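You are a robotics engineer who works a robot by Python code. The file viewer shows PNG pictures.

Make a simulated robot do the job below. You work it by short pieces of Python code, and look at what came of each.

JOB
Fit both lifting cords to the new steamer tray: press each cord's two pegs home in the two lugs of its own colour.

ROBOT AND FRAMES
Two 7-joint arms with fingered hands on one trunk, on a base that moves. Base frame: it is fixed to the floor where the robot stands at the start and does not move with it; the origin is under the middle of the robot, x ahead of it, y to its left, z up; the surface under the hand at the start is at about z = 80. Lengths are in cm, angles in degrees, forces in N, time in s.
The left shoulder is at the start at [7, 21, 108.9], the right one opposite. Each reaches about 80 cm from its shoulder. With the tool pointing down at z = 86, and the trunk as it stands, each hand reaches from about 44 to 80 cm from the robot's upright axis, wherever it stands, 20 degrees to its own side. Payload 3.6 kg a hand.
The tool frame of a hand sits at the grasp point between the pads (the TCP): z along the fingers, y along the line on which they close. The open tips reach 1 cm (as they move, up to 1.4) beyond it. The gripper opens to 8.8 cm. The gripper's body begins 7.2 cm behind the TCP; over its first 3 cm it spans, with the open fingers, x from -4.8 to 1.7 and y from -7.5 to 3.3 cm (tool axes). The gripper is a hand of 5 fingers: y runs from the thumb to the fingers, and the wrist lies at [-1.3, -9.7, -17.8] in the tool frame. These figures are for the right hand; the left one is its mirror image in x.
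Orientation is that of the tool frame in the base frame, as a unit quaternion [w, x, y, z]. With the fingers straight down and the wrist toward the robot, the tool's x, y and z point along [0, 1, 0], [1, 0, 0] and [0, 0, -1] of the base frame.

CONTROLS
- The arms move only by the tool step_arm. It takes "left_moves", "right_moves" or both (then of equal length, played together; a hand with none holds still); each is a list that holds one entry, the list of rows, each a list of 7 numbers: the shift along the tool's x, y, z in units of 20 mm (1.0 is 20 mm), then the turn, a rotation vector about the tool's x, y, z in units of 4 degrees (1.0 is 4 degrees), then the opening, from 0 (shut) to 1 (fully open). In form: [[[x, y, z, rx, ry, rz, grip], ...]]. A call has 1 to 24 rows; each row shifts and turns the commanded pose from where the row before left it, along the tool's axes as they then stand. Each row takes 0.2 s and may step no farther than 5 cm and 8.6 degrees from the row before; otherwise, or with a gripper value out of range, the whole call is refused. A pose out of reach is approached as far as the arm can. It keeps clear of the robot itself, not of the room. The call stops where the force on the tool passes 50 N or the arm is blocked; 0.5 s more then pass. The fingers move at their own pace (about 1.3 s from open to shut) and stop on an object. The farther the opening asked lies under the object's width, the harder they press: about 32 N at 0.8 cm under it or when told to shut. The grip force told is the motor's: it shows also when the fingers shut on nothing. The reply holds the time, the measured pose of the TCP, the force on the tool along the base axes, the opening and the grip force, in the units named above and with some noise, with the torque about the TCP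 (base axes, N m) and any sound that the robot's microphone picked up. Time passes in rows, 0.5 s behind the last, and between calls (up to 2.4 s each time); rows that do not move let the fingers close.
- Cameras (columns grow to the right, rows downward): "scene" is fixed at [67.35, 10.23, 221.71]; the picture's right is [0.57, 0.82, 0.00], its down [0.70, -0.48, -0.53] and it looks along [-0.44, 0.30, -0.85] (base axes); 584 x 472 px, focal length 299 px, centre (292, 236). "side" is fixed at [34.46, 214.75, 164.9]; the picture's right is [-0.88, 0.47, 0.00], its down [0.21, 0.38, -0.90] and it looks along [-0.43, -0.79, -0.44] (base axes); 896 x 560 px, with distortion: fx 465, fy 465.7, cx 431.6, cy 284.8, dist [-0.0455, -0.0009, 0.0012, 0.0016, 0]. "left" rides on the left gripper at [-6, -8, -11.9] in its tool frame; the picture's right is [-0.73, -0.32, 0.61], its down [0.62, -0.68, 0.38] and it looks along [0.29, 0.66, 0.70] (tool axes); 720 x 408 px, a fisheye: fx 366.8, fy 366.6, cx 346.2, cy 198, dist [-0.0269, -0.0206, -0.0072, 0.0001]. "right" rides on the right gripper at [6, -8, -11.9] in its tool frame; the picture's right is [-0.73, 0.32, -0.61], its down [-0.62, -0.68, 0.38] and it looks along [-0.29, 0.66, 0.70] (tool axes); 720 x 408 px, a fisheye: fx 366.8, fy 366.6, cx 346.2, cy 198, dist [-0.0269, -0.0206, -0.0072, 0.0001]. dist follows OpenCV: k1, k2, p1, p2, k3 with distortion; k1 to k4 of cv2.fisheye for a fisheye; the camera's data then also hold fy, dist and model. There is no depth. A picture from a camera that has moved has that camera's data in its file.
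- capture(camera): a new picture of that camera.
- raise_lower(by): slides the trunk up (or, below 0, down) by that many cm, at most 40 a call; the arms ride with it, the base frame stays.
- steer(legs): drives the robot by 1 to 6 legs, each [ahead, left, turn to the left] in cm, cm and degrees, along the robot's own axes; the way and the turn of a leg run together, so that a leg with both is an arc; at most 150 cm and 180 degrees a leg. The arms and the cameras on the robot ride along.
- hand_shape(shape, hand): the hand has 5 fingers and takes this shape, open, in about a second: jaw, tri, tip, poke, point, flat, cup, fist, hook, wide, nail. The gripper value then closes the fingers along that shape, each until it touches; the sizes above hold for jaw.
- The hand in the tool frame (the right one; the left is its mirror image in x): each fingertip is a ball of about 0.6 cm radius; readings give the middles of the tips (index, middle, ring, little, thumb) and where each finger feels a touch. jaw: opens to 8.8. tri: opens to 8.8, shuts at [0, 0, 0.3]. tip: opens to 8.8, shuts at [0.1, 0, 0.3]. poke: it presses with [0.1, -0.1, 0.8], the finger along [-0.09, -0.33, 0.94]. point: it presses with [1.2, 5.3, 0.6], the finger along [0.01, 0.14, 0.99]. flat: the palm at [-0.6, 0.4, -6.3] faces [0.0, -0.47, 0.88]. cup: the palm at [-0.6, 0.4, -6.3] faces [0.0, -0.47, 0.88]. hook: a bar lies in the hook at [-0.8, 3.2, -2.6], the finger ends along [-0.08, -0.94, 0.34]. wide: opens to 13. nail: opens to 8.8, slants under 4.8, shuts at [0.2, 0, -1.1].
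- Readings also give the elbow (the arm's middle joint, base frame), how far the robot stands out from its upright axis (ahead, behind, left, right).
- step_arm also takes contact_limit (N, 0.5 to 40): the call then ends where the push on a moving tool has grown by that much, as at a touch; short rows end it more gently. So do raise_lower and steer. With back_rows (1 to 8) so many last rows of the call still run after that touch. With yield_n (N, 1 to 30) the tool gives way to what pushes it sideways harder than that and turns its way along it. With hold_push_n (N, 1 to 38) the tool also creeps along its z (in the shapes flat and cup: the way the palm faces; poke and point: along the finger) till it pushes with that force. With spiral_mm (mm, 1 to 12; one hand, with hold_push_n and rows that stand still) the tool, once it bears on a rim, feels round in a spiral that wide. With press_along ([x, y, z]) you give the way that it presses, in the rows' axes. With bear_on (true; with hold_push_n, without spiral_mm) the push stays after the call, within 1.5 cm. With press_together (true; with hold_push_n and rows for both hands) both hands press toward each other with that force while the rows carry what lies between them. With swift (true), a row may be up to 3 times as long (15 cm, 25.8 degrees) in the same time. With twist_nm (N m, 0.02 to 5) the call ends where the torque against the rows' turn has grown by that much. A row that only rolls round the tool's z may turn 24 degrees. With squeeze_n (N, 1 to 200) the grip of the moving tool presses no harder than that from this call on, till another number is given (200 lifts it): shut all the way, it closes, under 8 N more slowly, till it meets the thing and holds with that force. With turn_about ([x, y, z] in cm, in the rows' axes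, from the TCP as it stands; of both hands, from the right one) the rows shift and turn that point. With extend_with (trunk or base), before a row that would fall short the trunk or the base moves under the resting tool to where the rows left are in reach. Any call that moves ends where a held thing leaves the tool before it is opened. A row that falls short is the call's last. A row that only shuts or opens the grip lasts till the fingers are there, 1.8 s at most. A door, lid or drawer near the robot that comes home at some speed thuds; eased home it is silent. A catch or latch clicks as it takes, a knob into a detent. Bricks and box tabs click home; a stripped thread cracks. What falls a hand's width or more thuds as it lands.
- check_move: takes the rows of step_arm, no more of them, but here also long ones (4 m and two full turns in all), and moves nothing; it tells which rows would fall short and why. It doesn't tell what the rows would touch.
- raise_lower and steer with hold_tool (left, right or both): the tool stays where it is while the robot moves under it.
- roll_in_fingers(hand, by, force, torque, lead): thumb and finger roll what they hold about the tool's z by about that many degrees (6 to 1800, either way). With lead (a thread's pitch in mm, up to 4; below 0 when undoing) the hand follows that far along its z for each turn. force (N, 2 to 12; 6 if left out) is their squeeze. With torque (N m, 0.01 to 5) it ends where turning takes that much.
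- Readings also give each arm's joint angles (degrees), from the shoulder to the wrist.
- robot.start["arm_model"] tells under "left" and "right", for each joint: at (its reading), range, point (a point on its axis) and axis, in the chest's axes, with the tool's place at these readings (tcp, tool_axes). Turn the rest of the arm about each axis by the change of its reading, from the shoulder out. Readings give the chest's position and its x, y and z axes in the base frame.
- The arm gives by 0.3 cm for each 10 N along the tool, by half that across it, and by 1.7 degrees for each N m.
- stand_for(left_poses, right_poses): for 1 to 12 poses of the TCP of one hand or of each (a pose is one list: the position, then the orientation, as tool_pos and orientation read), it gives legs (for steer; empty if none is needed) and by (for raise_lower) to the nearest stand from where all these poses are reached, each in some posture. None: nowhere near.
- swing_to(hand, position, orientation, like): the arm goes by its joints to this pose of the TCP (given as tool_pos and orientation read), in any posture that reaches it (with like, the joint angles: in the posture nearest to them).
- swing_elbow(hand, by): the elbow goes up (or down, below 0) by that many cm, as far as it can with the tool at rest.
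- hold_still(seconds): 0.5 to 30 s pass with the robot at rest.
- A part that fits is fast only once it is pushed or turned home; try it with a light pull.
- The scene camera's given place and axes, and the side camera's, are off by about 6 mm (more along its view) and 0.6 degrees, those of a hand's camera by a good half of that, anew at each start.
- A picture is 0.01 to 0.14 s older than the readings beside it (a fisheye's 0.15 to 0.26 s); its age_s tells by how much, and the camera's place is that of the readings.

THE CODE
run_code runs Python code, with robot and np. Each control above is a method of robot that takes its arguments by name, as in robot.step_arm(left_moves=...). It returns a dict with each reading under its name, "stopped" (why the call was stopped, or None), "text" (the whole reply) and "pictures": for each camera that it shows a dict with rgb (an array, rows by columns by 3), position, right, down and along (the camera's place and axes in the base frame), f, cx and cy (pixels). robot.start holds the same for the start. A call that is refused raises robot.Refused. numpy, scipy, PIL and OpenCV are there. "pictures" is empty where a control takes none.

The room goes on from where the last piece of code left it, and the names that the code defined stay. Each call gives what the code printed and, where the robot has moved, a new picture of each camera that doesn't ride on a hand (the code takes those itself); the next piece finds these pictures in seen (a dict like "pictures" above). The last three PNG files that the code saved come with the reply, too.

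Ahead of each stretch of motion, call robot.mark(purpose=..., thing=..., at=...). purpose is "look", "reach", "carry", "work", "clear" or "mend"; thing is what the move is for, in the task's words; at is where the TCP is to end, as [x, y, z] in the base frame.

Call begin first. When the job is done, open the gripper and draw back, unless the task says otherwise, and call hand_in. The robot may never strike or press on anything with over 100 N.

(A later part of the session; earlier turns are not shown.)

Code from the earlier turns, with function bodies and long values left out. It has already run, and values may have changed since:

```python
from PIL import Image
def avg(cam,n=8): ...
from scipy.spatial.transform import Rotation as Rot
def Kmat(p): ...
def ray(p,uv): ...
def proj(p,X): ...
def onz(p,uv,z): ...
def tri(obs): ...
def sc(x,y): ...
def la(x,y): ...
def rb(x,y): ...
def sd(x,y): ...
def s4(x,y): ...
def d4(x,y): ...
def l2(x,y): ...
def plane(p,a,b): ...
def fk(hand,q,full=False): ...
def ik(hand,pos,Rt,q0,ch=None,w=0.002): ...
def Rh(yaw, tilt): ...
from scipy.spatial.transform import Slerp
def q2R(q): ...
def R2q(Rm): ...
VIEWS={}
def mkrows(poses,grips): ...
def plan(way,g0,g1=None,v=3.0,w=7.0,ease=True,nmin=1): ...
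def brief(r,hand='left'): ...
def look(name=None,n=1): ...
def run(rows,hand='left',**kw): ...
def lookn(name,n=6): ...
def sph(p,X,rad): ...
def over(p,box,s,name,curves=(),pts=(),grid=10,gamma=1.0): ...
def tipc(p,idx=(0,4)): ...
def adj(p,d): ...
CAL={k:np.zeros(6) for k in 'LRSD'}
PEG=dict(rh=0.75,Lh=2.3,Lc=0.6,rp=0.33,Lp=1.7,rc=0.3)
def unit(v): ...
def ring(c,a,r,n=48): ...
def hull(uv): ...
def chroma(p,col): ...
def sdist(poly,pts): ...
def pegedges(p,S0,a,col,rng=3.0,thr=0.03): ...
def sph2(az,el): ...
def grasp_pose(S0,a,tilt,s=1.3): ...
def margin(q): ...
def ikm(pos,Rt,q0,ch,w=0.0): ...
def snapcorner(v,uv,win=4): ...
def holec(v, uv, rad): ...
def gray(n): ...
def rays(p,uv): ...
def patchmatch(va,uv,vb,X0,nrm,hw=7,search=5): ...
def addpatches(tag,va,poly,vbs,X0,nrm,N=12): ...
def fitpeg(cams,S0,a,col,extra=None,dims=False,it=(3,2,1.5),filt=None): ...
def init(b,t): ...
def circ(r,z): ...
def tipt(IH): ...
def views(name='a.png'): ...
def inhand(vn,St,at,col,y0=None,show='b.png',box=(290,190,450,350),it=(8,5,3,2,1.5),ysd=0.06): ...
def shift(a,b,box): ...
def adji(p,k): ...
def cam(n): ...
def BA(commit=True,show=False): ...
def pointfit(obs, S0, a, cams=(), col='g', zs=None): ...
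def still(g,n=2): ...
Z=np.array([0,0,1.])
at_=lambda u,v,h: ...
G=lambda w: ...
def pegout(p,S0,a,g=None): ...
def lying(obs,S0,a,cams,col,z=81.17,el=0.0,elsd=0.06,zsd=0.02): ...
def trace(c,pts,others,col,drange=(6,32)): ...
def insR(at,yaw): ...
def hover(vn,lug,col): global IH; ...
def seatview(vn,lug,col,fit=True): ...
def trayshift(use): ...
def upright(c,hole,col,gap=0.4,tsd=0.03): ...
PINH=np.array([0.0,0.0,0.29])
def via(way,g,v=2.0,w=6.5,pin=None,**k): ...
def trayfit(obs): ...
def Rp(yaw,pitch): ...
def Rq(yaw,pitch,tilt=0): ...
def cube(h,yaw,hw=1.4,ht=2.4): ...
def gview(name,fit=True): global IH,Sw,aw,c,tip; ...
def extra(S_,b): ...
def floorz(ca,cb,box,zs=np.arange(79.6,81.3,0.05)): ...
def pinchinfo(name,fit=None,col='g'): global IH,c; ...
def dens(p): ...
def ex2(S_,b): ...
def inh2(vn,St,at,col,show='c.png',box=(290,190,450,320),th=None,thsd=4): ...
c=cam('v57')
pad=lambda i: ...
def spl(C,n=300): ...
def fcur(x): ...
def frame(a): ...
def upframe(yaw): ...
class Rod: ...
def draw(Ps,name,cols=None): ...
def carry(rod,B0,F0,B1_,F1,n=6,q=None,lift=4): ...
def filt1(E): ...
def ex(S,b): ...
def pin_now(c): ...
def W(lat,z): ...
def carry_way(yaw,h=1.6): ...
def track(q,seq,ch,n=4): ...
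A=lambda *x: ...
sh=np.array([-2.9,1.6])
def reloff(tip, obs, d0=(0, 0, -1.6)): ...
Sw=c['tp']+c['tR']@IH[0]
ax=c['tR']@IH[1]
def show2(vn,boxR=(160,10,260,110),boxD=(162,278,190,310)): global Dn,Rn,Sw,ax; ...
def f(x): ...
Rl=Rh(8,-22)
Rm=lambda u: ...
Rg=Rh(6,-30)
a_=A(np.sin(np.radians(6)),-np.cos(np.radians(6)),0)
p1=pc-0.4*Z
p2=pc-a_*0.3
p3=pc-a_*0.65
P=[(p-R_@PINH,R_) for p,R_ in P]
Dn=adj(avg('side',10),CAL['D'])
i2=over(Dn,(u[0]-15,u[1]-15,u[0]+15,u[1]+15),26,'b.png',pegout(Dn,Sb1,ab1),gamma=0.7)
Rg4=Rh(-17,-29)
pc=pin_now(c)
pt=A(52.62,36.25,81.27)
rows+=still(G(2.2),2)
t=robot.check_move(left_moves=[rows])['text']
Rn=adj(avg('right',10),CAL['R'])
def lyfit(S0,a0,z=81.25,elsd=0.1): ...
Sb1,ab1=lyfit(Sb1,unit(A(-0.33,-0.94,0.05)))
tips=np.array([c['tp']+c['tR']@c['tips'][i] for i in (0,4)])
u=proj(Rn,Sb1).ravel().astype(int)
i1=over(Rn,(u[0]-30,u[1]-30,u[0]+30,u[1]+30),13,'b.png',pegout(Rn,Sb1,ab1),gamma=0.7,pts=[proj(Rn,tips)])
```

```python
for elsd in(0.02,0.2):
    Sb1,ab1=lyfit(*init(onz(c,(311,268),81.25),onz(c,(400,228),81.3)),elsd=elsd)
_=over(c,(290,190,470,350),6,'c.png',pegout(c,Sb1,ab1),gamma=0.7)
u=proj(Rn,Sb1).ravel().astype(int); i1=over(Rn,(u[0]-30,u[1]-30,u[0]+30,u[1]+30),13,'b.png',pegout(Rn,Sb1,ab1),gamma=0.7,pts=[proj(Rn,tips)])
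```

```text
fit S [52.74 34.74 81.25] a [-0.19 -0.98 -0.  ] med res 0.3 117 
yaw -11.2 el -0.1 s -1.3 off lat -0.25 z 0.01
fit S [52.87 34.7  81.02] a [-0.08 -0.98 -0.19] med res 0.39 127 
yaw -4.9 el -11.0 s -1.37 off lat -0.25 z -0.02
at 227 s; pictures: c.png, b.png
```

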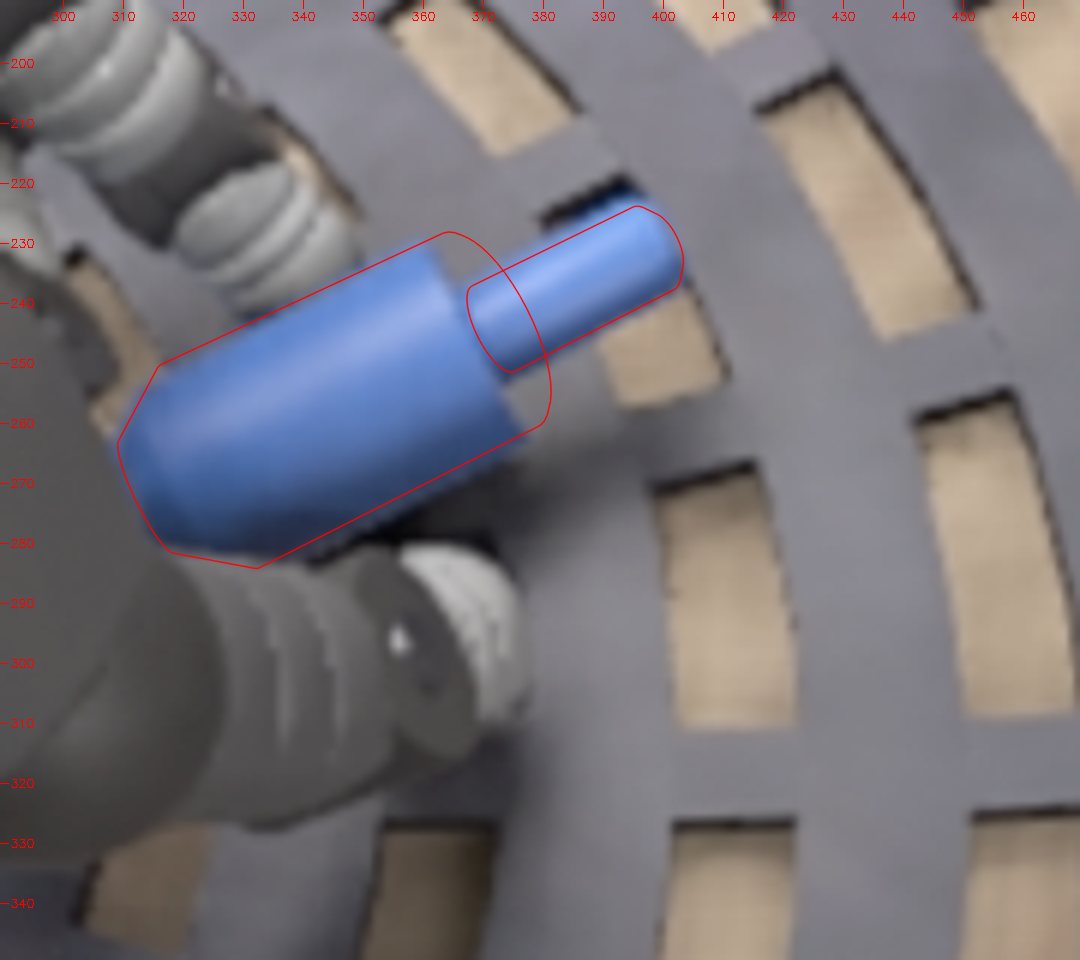

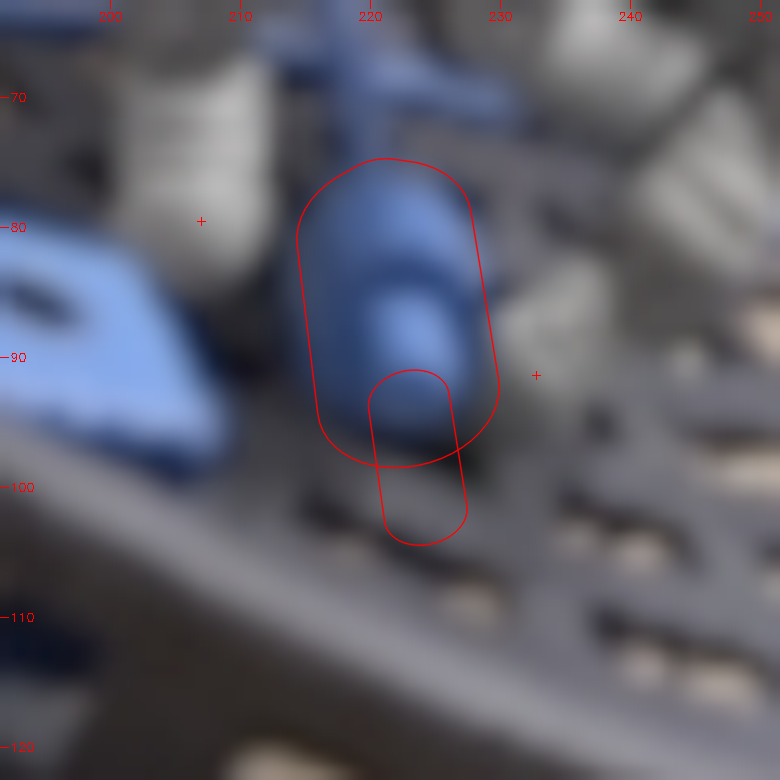

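```python
Sb1,ab1=lyfit(*init(onz(c,(311,268),81.25),onz(c,(400,228),81.3)),elsd=0.02)
Rg5=Rh(-13,-29); pc=pin_now(c); pt=Sb1-ab1*1.25-0.05*frame(ab1)[:,0]; pt[2]=pc[2]-0.04
rows,poses=via([(pc,Rg4),(pt,Rg5)],G(2.0),v=0.3,w=4,ease=False); rows+=still(0,6)
robot.mark(purpose='reach',thing='first blue peg',at=list(map(float,pt+0.25*Z)))
r=run(rows,squeeze_n=7)
pinchinfo('v78')
Rn=adj(avg('right',10),CAL['R'])
Sb1,ab1=lyfit(Sb1,ab1,elsd=0.03)
_=over(c,(290,190,470,350),6,'c.png',pegout(c,Sb1,ab1),gamma=0.7)
tips=np.array([c['tp']+c['tR']@c['tips'][i] for i in (0,4)])
u=proj(Rn,Sb1).ravel().astype(int); i1=over(Rn,(u[0]-30,u[1]-30,u[0]+30,u[1]+30),13,'b.png',pegout(Rn,Sb1,ab1),gamma=0.7,pts=[proj(Rn,tips)])
```

```text
fit S [52.74 34.74 81.25] a [-0.19 -0.98 -0.  ] med res 0.3 117 
yaw -11.2 el -0.1 s -1.3 off lat -0.25 z 0.01
{'stopped': None, 'clock': 229.3, 'tool_pos': [52.9, 36.14, 81.47], 'orientation': [0.152, 0.758, 0.603, -0.196], 'ft_force': [0.1, -0.4, 0.0], 'mean force': [0.07, -0.08, -0.17], 'ft_torque': [-0.01, 0.03, -0.01], 'gripper_width': 1.33, 'finger_force': 6.7, 'fingertips': [[0.02, 1.18, 0.26], [0.63, -0.3, -4.77], [2.16, -0.58, -5.27], [2.98, -0.58, -5.79], [0.02, -1.18, 0.22]], 'touch': [[-0.09, 0.81, 0.24], None, None, None, [-0.08, -0.82, 0.18]], 'joint angles': [-39.7, 109.0, 38.9, 87.2, 136.3, -53.8, -5.2], 'elbow': [15.89, 49.52, 96.91], "left joints allow a turn about the tool's z of": [40.0, -100.0]}
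  >> left joints allow a turn about the tool's z of: [40.0, -100.0]
d 2.36 pinch [52.87 36.21 81.26]
0 [-0.11 -0.37 -0.02] 0.39 world [-0.98 -0.    0.19]
4 [-0.1   0.36 -0.04] 0.38 world [ 0.89 -0.39  0.22]
fit S [52.63 35.04 81.33] a [-0.26 -0.96  0.06] med res 0.53 124 
yaw -14.9 el 3.5 s -1.2 off lat -0.06 z 0.01
at 229 s; pictures: scene, side, c.png, b.png
```

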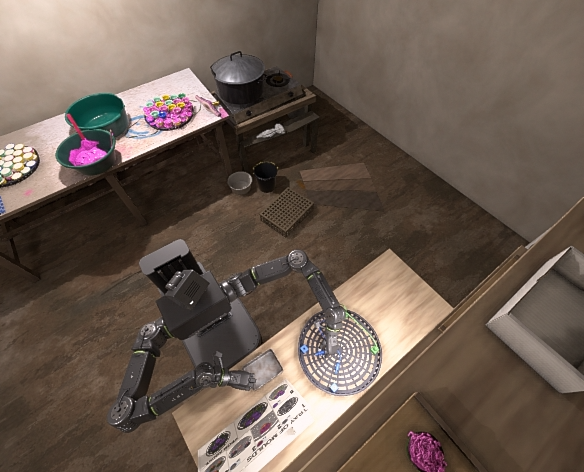

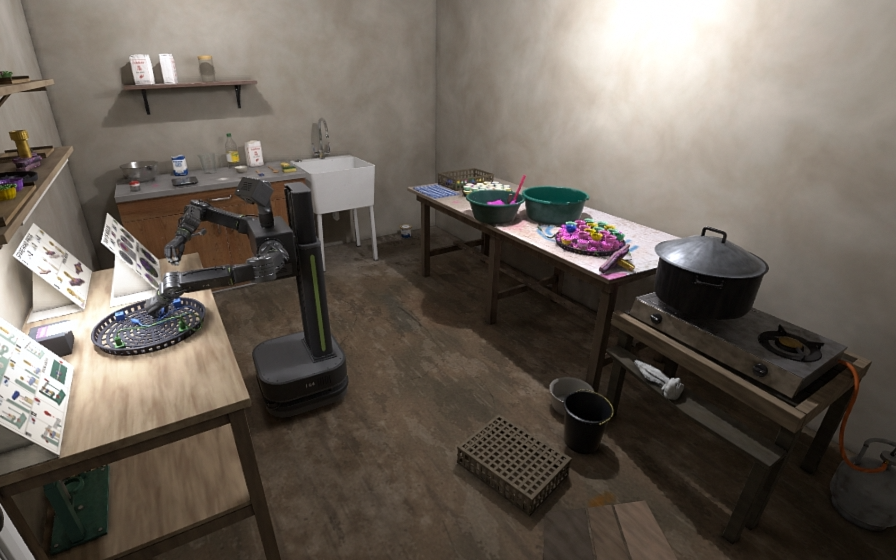

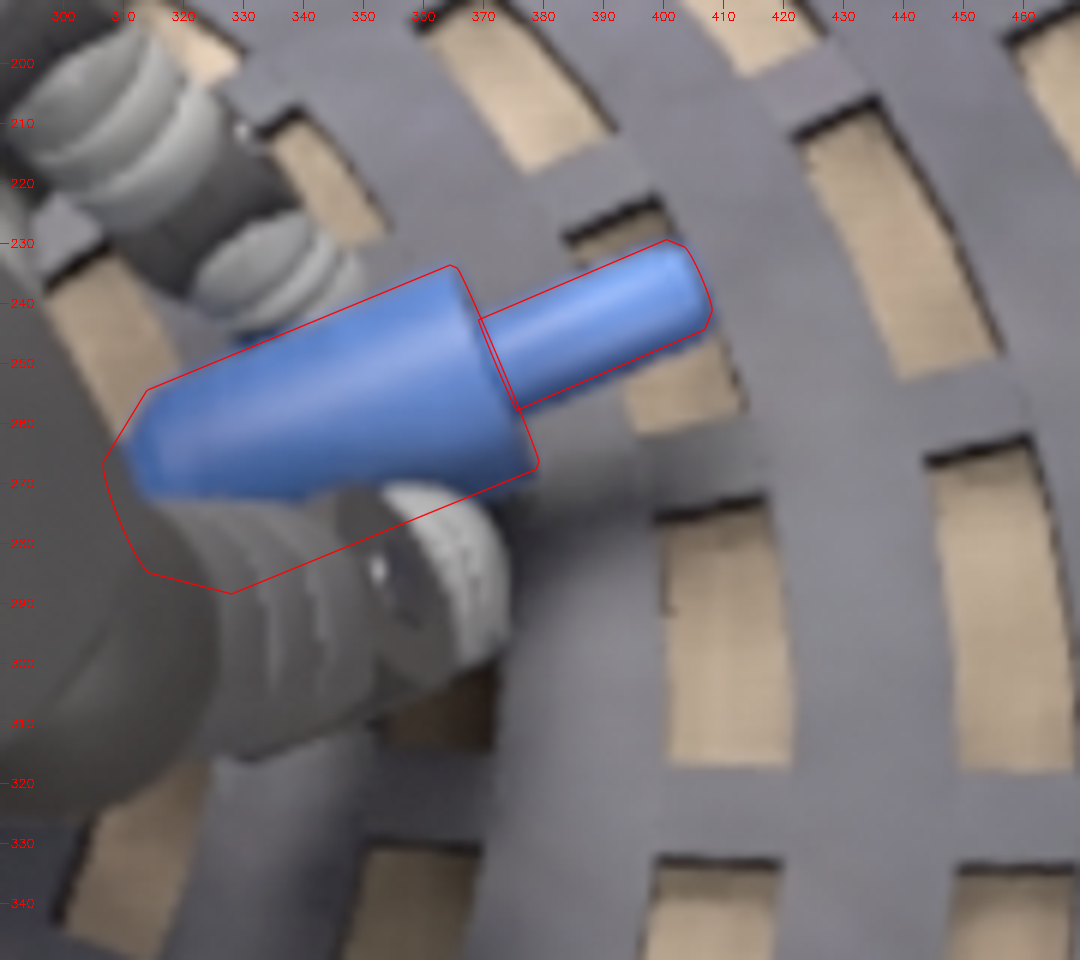

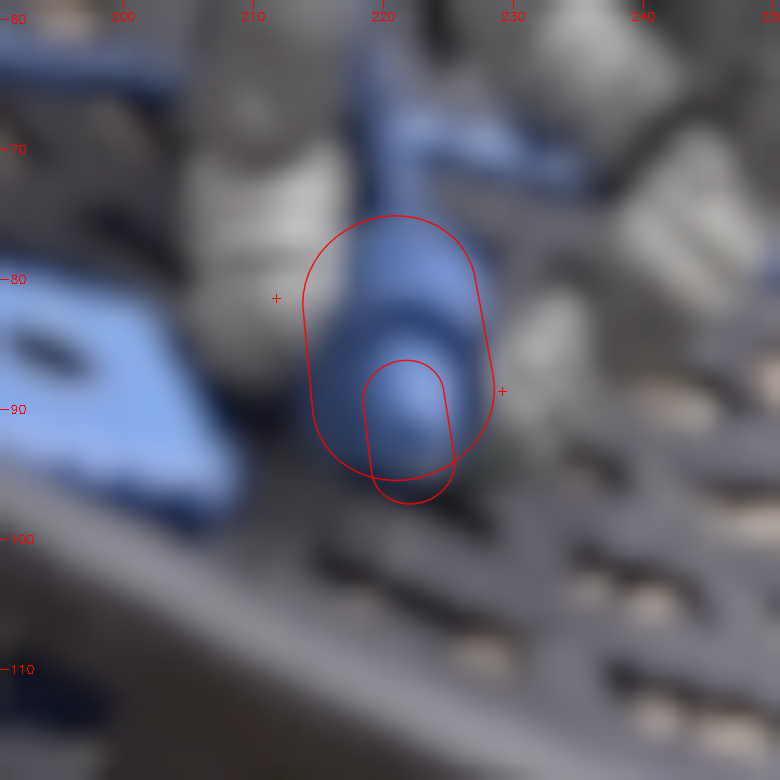

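```python
IH=inh2('v78',c['tR'].T@(Sb1-c['tp']),c['tR'].T@ab1,'b',th=62,thsd=2,show=None)
holeB=A(47.5,31.15,83.06); pc=pin_now(c)
Ri=insR(IH[1],-26); pe=holeB-Ri@tipt(IH)+Ri@PINH
sl=Slerp([0,1],Rot.from_matrix([Rg5,Ri])); Rm=lambda u:sl(u).as_matrix()
way=[(pc,Rg5),(pc+[0,0,1.5],Rg5),(pc+[-0.8,-0.8,4.3],Rm(0.25)),(A(49.3,32.8,87.8),Rm(0.7)),(pe+2.2*Z,Ri),(pe+1.4*Z,Ri),(pe+0.7*Z,Ri)]
rows,poses=via(way,0,v=1.1,w=7); rows+=still(0,2); print(len(rows))
t=robot.check_move(left_moves=[rows[:24]])['text']; print(t[:200]); assert t.startswith('every')
robot.mark(purpose='carry',thing='first blue peg to the near blue lug',at=list(map(float,poses[-1][0])))
r=run(rows)
show2('v79')
```

```text
fit S [52.56 35.08 81.43] a [-0.26 -0.96  0.06] med res 0.46 123 
in hand S [-1.09 -0.05  0.65] a [-0.91 -0.03  0.42] theta 64.8 pinch s -1.18 off [0.04 0.01 0.09] tip [-2.55 -0.1   1.34]
23
every row is in reach
left fingertips at the last pose, as now bent (base frame): [[48.7, 30.5, 86.5], [45.3, 27.3, 89.3], [45.1, 27.6, 90.7], [45.0, 27.5, 91.8], [46.5, 31.5, 86.5]]
{'stopped': None, 'clock': 234.0, 'tool_pos': [47.49, 30.68, 86.59], 'orientation': [-0.275, 0.71, 0.454, 0.463], 'ft_force': [-0.1, 0.4, 0.2], 'mean force': [-0.37, -0.54, 0.13], 'ft_torque': [-0.01, 0.01, 0.0], 'gripper_width': 1.31, 'finger_force': 7.0, 'fingertips': [[-0.12, 1.24, 0.32], [0.72, -0.16, -4.95], [2.1, -0.4, -5.53], [3.09, -0.47, -5.87], [-0.16, -1.17, 0.21]], 'touch': [[-0.05, 0.8, 0.31], None, None, None, [-0.25, -0.75, 0.24]], 'joint angles': [-19.4, 135.2, 24.5, 141.7, 41.2, -76.0, 47.2], 'elbow': [16.89, 41.72, 109.54], "left joints allow a turn about the tool's z of": [90.0, -10.0]}
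  >> left joints allow a turn about the tool's z of: [90.0, -10.0]
d 2.41 pinch [47.69 30.91 86.47]
0 [ 0.07 -0.44 -0.01] 0.45 world [-0.87  0.47  0.12]
4 [-0.09  0.42  0.03] 0.43 world [ 0.87 -0.45 -0.19]
tip [47.62 30.9  83.83]
at 234 s; pictures: scene, side, c.png, b.png
```

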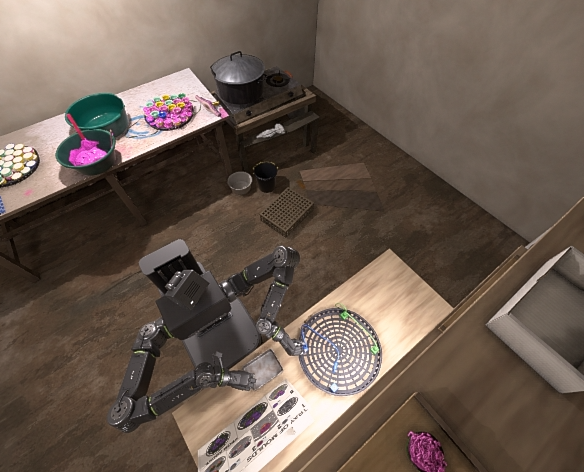

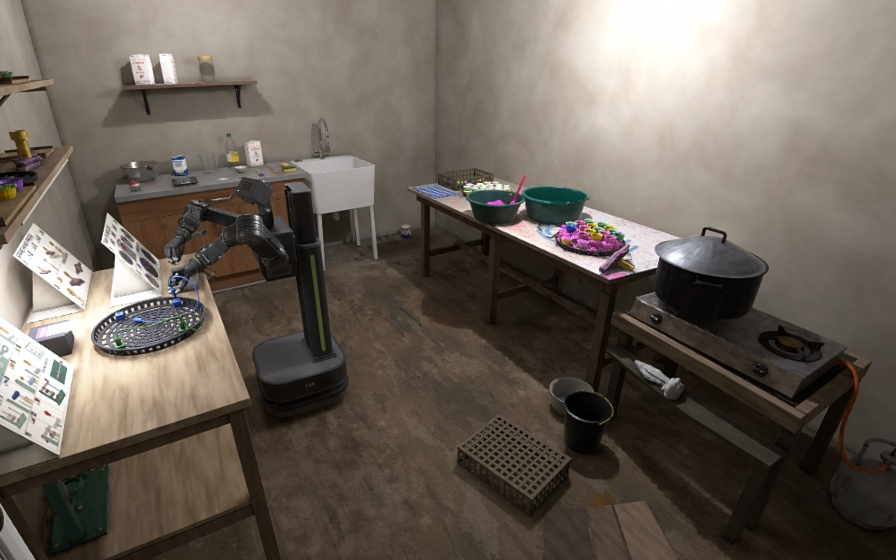

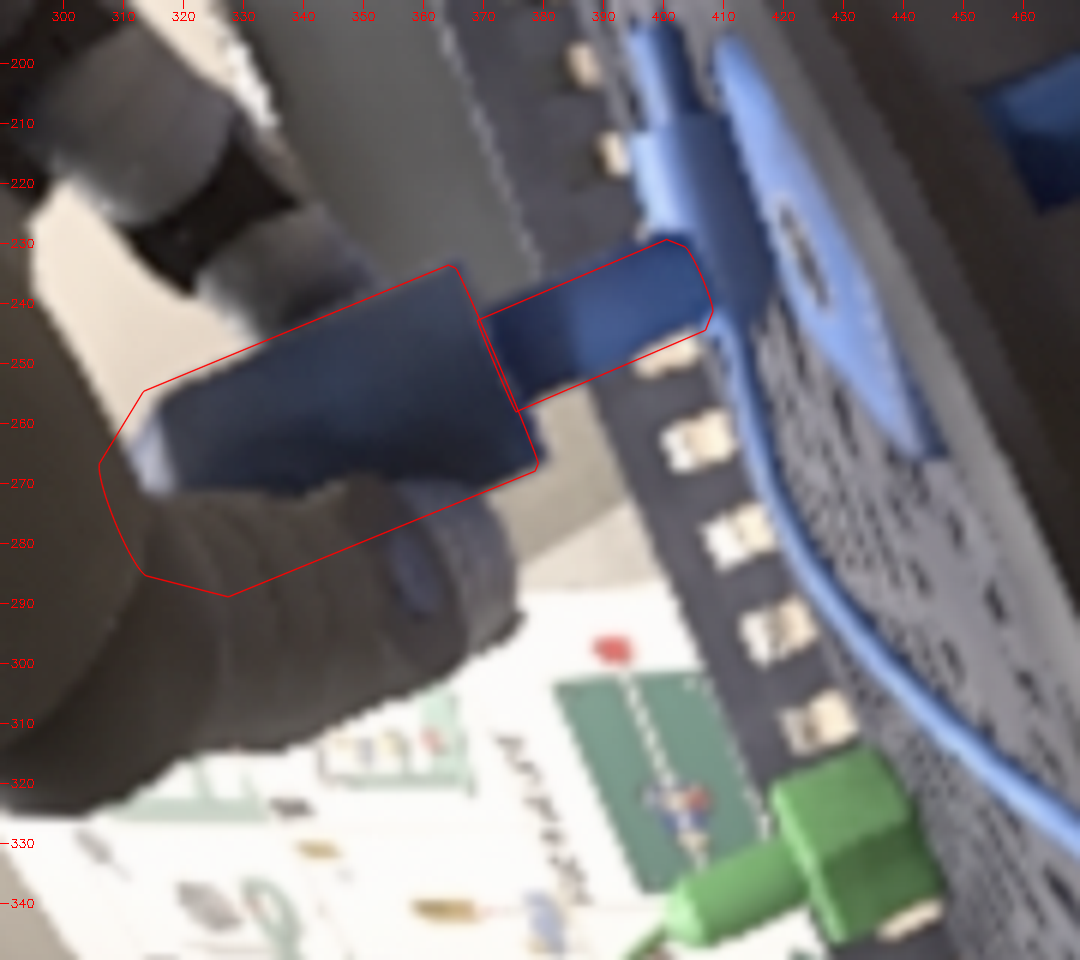

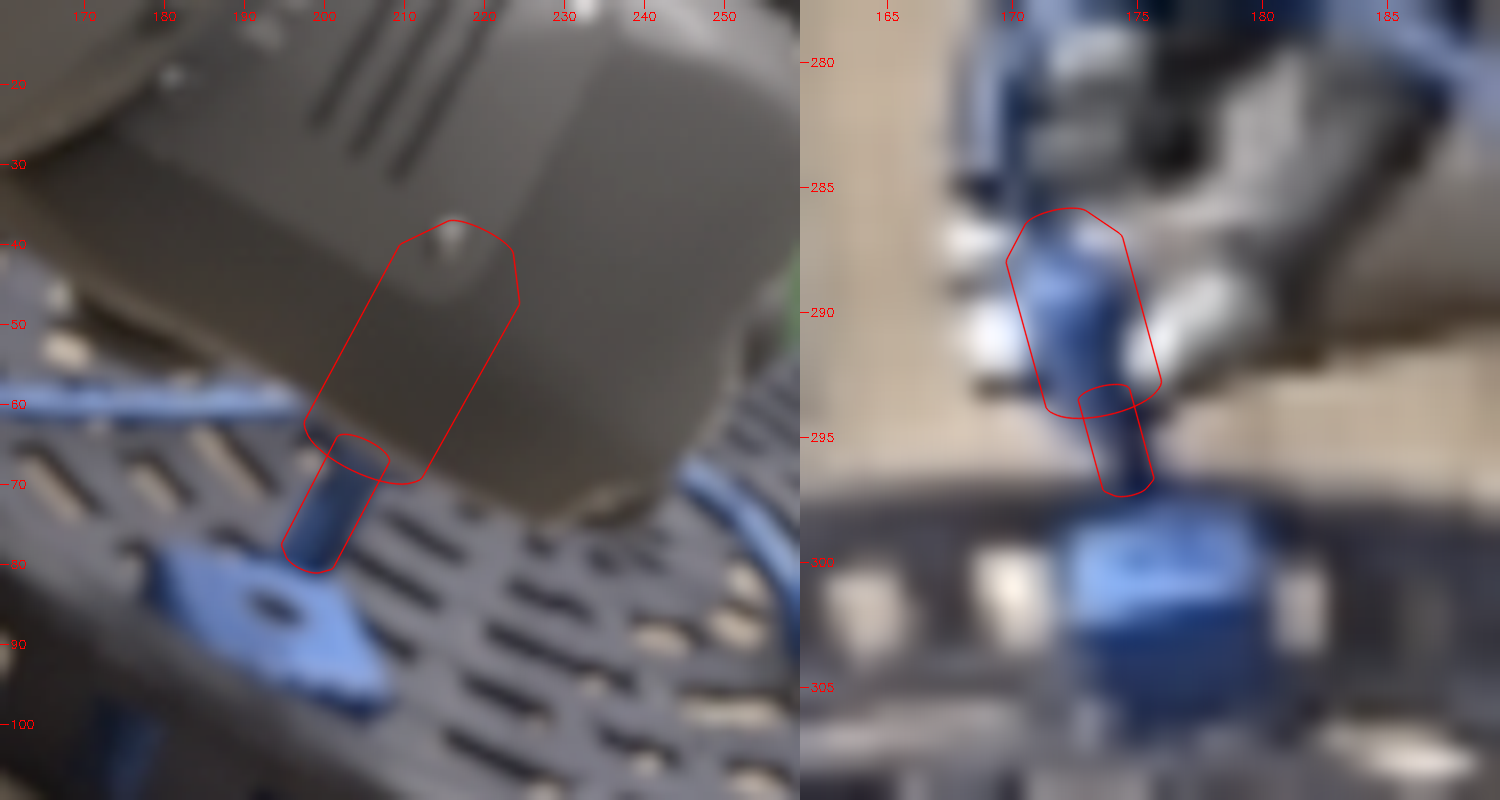

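```python
from scipy.ndimage import map_coordinates
def pinprof(p,S,b,ss,w=0.75,ch=None):
    # mean colour profile across the pin between axial stations ss
    t=np.linspace(-w,w,61); n=unit(np.cross(b,S-p['position'])); o=[]
    for s_ in np.linspace(*ss,8):
        uv=proj(p,S+b*s_+t[:,None]*n); o.append([map_coordinates(p['rgb'][...,k].astype(float),[uv[:,1],uv[:,0]],order=3) for k in range(3)])
    return t,np.mean(o,0),n
def edges(t,y,r=0.364,w=0.22):
    g=np.abs(np.gradient(y,t)); e=[]
    for sg in(-1,1):
        m=np.abs(t-sg*r)<w; gg=np.maximum(g[m]-0.4*g[m].max(),0); e.append((gg*t[m]).sum()/gg.sum())
    return np.round(e,3),round(float(np.mean(e)),3)
Rn=adj(avg('right',20),CAL['R']); VIEWS['Rx']=Rn; hR=holec('Rx',(193.8,85.3),5); print(hR)
Rs=dict(Rn); Rs['cx']=Rn['cx']+sh[0]; Rs['cy']=Rn['cy']+sh[1]
for nm,p in(('L',c),('R',Rs)):
    for ss in((0.25,0.6),(0.7,1.0),(1.0,1.35)):
        t,y,n=pinprof(p,Sw,ax,ss); print(nm,ss,'red',edges(t,y[0]),'blueness',edges(t,(y[2]-y[0])/(y.sum(0)+30)),n.round(2))
tt=np.linspace(0,2*np.pi,40); circ=lambda H,r_:H+r_*np.c_[np.cos(tt),np.sin(tt),0*tt]
hL=np.array([423.4,232.0])
i1=over(c,(385,205,445,260),15,'b.png',pegout(c,Sw,ax)+[proj(c,circ(onz(c,hL,83.06),0.46))],gamma=0.6,grid=5)
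i2=over(Rs,(180,58,215,94),23,'b.png',pegout(Rs,Sw,ax)+[proj(Rs,circ(onz(Rs,hR,83.06),0.42))],gamma=0.6,grid=5)
Image.fromarray(np.hstack([i1,i2[:825]])).save('b.png')
```

```text
[194.71  85.46]
L (0.25, 0.6) red (array([-0.35,  0.43]), 0.038) blueness (array([-0.3,  0.4]), 0.047) [ 0.53 -0.85 -0.01]
L (0.7, 1.0) red (array([-0.37,  0.4 ]), 0.013) blueness (array([-0.33,  0.42]), 0.047) [ 0.53 -0.85 -0.01]
L (1.0, 1.35) red (array([-0.41,  0.41]), 0.003) blueness (array([-0.28,  0.41]), 0.065) [ 0.53 -0.85 -0.01]
R (0.25, 0.6) red (array([-0.32,  0.39]), 0.031) blueness (array([-0.24,  0.33]), 0.048) [ 0.91 -0.42 -0.  ]
R (0.7, 1.0) red (array([-0.33,  0.39]), 0.032) blueness (array([-0.3 ,  0.32]), 0.009) [ 0.91 -0.42 -0.  ]
R (1.0, 1.35) red (array([-0.35,  0.39]), 0.02) blueness (array([-0.33,  0.33]), -0.001) [ 0.91 -0.42 -0.  ]
at 234 s; pictures: b.png
```

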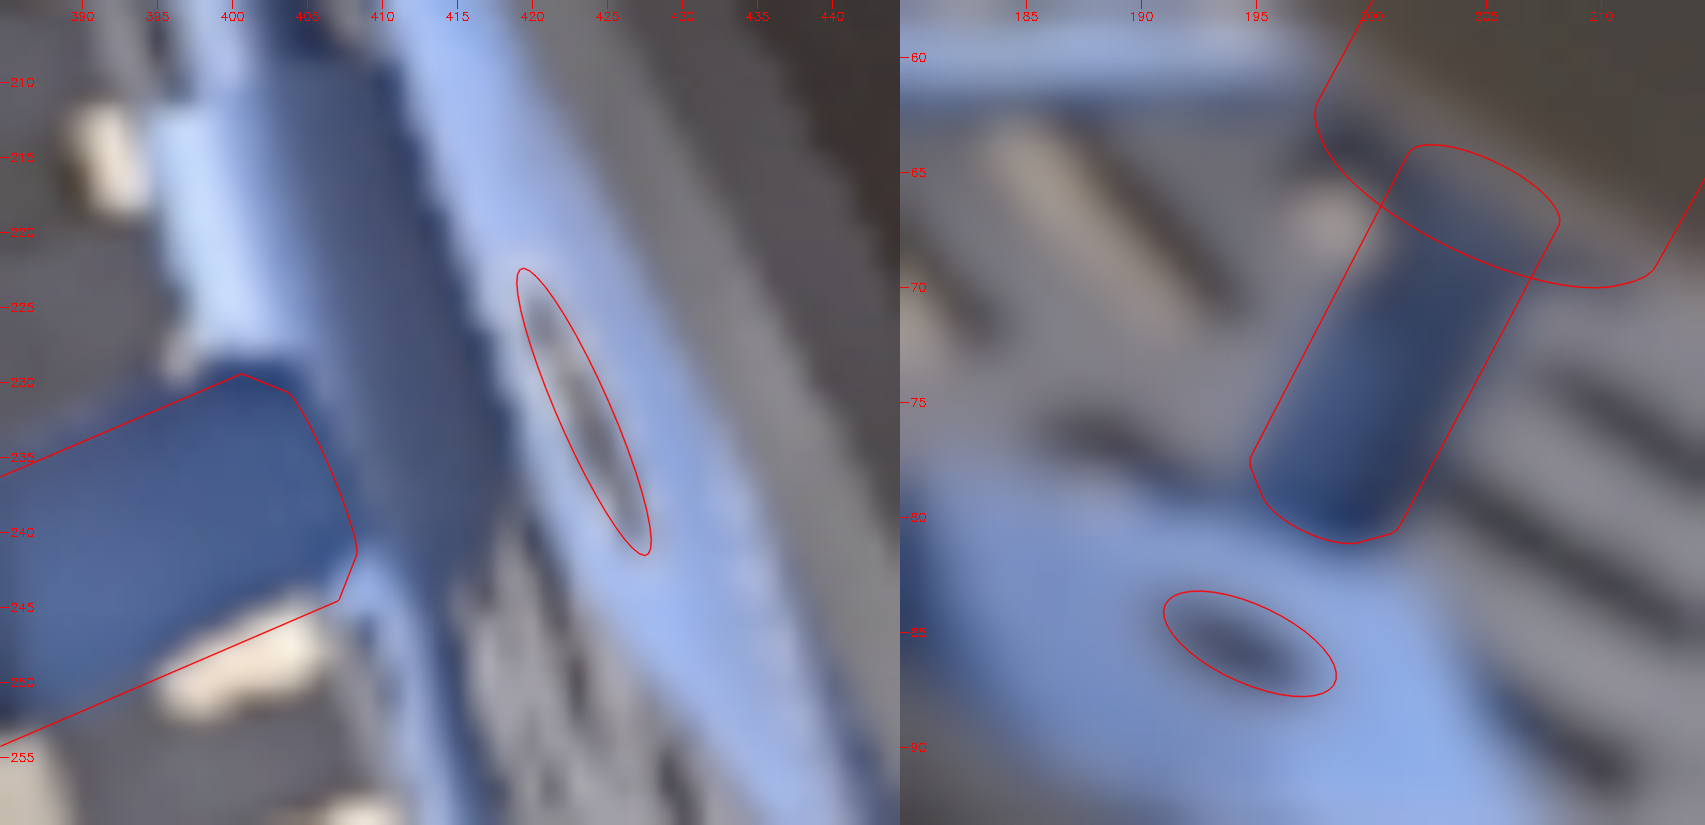

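```python
tip=Sw+ax*PEG['Lp']
def shv(p,d): return proj(p,tip+d)-proj(p,tip)
sL=shv(c,0.045*A(0.53,-0.85,0)-0.02*Z); sR=sh+shv(Rn,0.02*A(0.91,-0.42,0))
for hR_ in((194.2,85.55),(193.9,85.4)):
    d=reloff(tip,[(c,A(423.5,232.2),sL,1.5),(Rn,A(*hR_),sR,2)],d0=(0,0,-0.7))
print(tip+d, ax)
```

```text
hole - tip [ 0.06  0.28 -0.81] res [ 0.11 -0.14  0.03 -0.29] sd [0.08 0.07 0.03]
hole - tip [ 0.01  0.25 -0.8 ] res [ 0.04 -0.06  0.01 -0.12] sd [0.08 0.07 0.03]
[47.63 31.15 83.03] [-0.    0.01 -1.  ]
at 234 s; pictures: none, as the robot has not moved
```

```python
robot.mark(purpose='work',thing='first blue peg into the near blue lug',at=[47.5,30.95,84.8])
dd_=[np.zeros(3),A(0.03,0.22,-0.12),A(0.05,0.28,-0.33),A(0.05,0.28,-0.55)]
r=run(mkrows([(x,Ri) for x in dd_],[0]*3)+still(0,2))
def meas(vn,hL=None,hR_=None):
    global Rn,Sw,ax,tip,Rs
    pinchinfo(vn); Sw=c['tp']+c['tR']@IH[0]; ax=c['tR']@IH[1]; tip=Sw+ax*PEG['Lp']; print('tip',tip)
    Rn=adj(avg('right',20),CAL['R']); VIEWS['Rx']=Rn; Rs=dict(Rn); Rs['cx']=Rn['cx']+sh[0]; Rs['cy']=Rn['cy']+sh[1]
    for nm,p in(('L',c),('R',Rs)):
        for ss in((0.25,0.6),(0.7,1.1)):
            t,y,n=pinprof(p,Sw,ax,ss); print(nm,ss,'red',edges(t,y[0]),'blueness',edges(t,(y[2]-y[0])/(y.sum(0)+30)))
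    u=proj(c,tip).ravel().astype(int); w=proj(Rs,tip).ravel().astype(int)
    i1=over(c,(u[0]-25,u[1]-27,u[0]+35,u[1]+28),15,'b.png',pegout(c,Sw,ax)+[proj(c,circ(HB,0.46))],gamma=0.6,grid=5)
    i2=over(Rs,(w[0]-18,w[1]-20,w[0]+17,w[1]+16),23,'b.png',pegout(Rs,Sw,ax)+[proj(Rs,circ(HB,0.42))],gamma=0.6,grid=5)
    Image.fromarray(np.hstack([i1,i2[:825]])).save('b.png'); print('model hole px',proj(c,HB),proj(Rs,HB))
HB=tip+d
meas('v80')
```

```text
{'stopped': None, 'clock': 235.1, 'tool_pos': [47.55, 30.99, 86.11], 'orientation': [-0.276, 0.711, 0.453, 0.462], 'ft_force': [-0.8, -0.1, 0.4], 'mean force': [0.28, -0.06, -0.44], 'ft_torque': [-0.01, -0.01, -0.04], 'gripper_width': 1.31, 'finger_force': 7.2, 'fingertips': [[-0.12, 1.24, 0.32], [0.72, -0.16, -4.95], [2.1, -0.4, -5.53], [3.09, -0.47, -5.87], [-0.16, -1.17, 0.21]], 'touch': [[-0.07, 0.81, 0.29], None, None, None, [-0.23, -0.79, 0.18]], 'joint angles': [-20.0, 134.7, 23.8, 141.9, 39.8, -76.1, 47.7], 'elbow': [17.47, 42.07, 109.53], "left joints allow a turn about the tool's z of": [90.0, -10.0]}
  >> left joints allow a turn about the tool's z of: [90.0, -10.0]
d 2.41 pinch [47.64 31.09 85.82]
0 [ 0.05 -0.43 -0.03] 0.43 world [-0.9   0.42  0.11]
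4 [-0.07  0.38 -0.03] 0.39 world [ 0.82 -0.56 -0.11]
tip [47.57 31.08 83.19]
L (0.25, 0.6) red (array([-0.35,  0.41]), 0.028) blueness (array([-0.33,  0.39]), 0.03)
L (0.7, 1.1) red (array([-0.38,  0.45]), 0.038) blueness (array([-0.29,  0.4 ]), 0.052)
R (0.25, 0.6) red (array([-0.3 ,  0.42]), 0.062) blueness (array([-0.26,  0.31]), 0.027)
R (0.7, 1.1) red (array([-0.3 ,  0.38]), 0.038) blueness (array([-0.28,  0.3 ]), 0.012)
model hole px [409.07 235.38] [193.72  85.19]
at 235 s; pictures: scene, side, b.png
```

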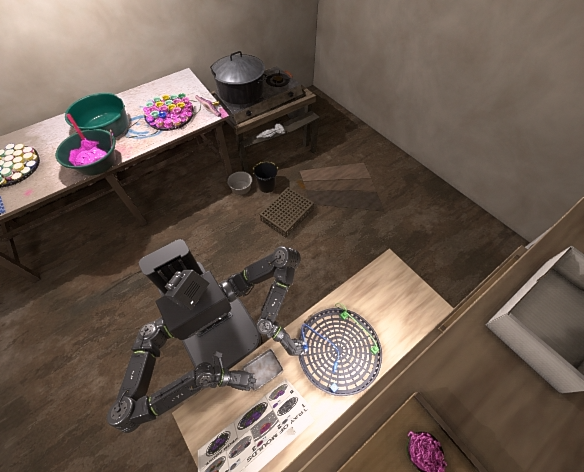

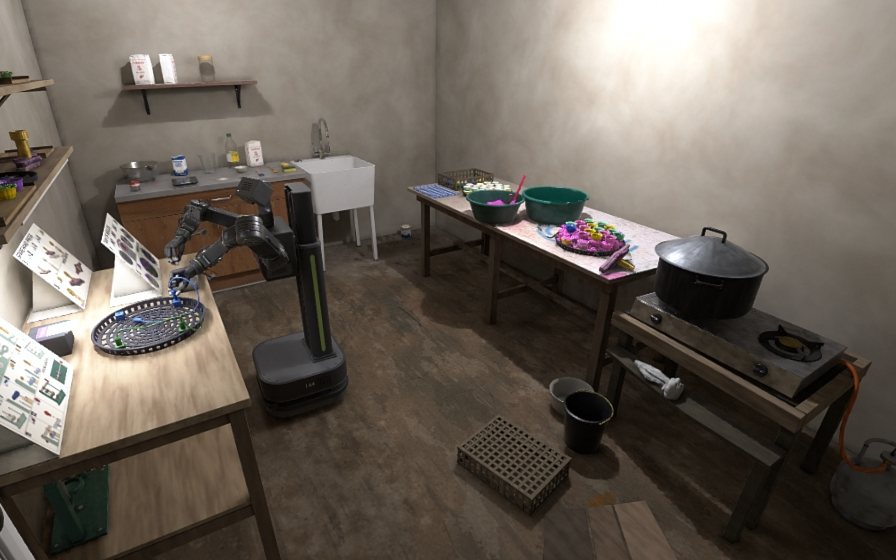

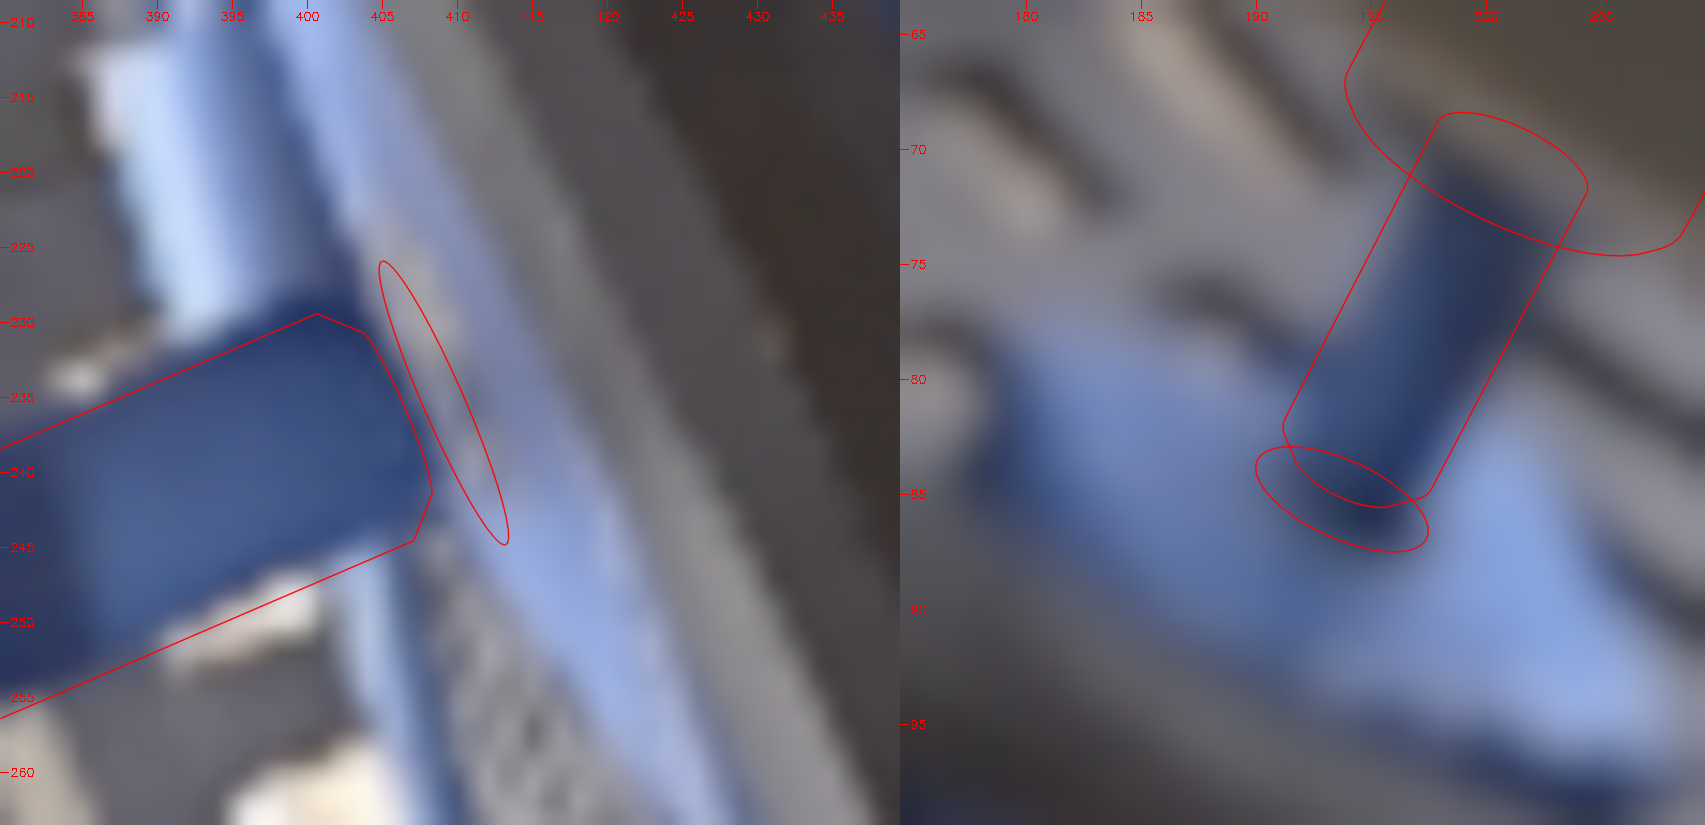

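```python
dd_=[np.zeros(3),A(-0.04,-0.11,0.0),A(-0.04,-0.11,-0.03)]+[A(-0.04,-0.11,-0.03-0.12*i) for i in range(1,9)]
rows=mkrows([(x,Ri) for x in dd_],[0]*(len(dd_)-1))+still(0,2)
r=run(rows,contact_limit=4.5)
meas('v81')
_=over(c,(290,190,470,350),6,'c.png',pegout(c,Sw,ax),gamma=0.6)
```

```text
{'stopped': "stopped in row 8 (left hand): the force on the tool changed by as much as was asked; the commanded pose now lies on the row's line, as far along as the tool got", 'clock': 237.3, 'tool_pos': [47.42, 31.04, 85.8], 'orientation': [-0.275, 0.71, 0.454, 0.463], 'ft_force': [0.6, -0.3, 3.1], 'ft_torque': [0.03, -0.03, 0.0], 'gripper_width': 1.3, 'finger_force': 7.1, 'fingertips': [[-0.12, 1.24, 0.32], [0.72, -0.16, -4.95], [2.1, -0.4, -5.53], [3.09, -0.47, -5.87], [0.01, -1.22, 0.15]], 'touch': [[-0.09, 0.92, 0.29], None, None, None, [-0.12, -0.76, 0.24]], 'joint angles': [-20.7, 134.9, 23.9, 142.2, 39.3, -76.7, 48.5], 'elbow': [17.46, 41.97, 109.4], "left joints allow a turn about the tool's z of": [90.0, -10.0]}
  >> left joints allow a turn about the tool's z of: [90.0, -10.0]
  >> stopped in row 8 (left hand): the force on the tool changed by as much as was asked; the commanded pose now lies on the row's line, as far along as the tool got
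d 2.47 pinch [47.55 30.91 85.62]
0 [ 0.03 -0.32 -0.03] 0.32 world [-0.91  0.39  0.1 ]
4 [-0.13  0.46  0.09] 0.49 world [ 0.88 -0.37 -0.29]
tip [47.49 30.88 82.89]
L (0.25, 0.6) red (array([-0.36,  0.39]), 0.015) blueness (array([-0.35,  0.39]), 0.017)
L (0.7, 1.1) red (array([-0.4 ,  0.41]), 0.006) blueness (array([-0.31,  0.36]), 0.026)
R (0.25, 0.6) red (array([-0.35,  0.35]), -0.001) blueness (array([-0.29,  0.29]), -0.003)
R (0.7, 1.1) red (array([-0.38,  0.34]), -0.017) blueness (array([-0.41,  0.26]), -0.079)
model hole px [403.88 240.93] [193.7   85.24]
at 237 s; pictures: scene, side, b.png, c.png
```

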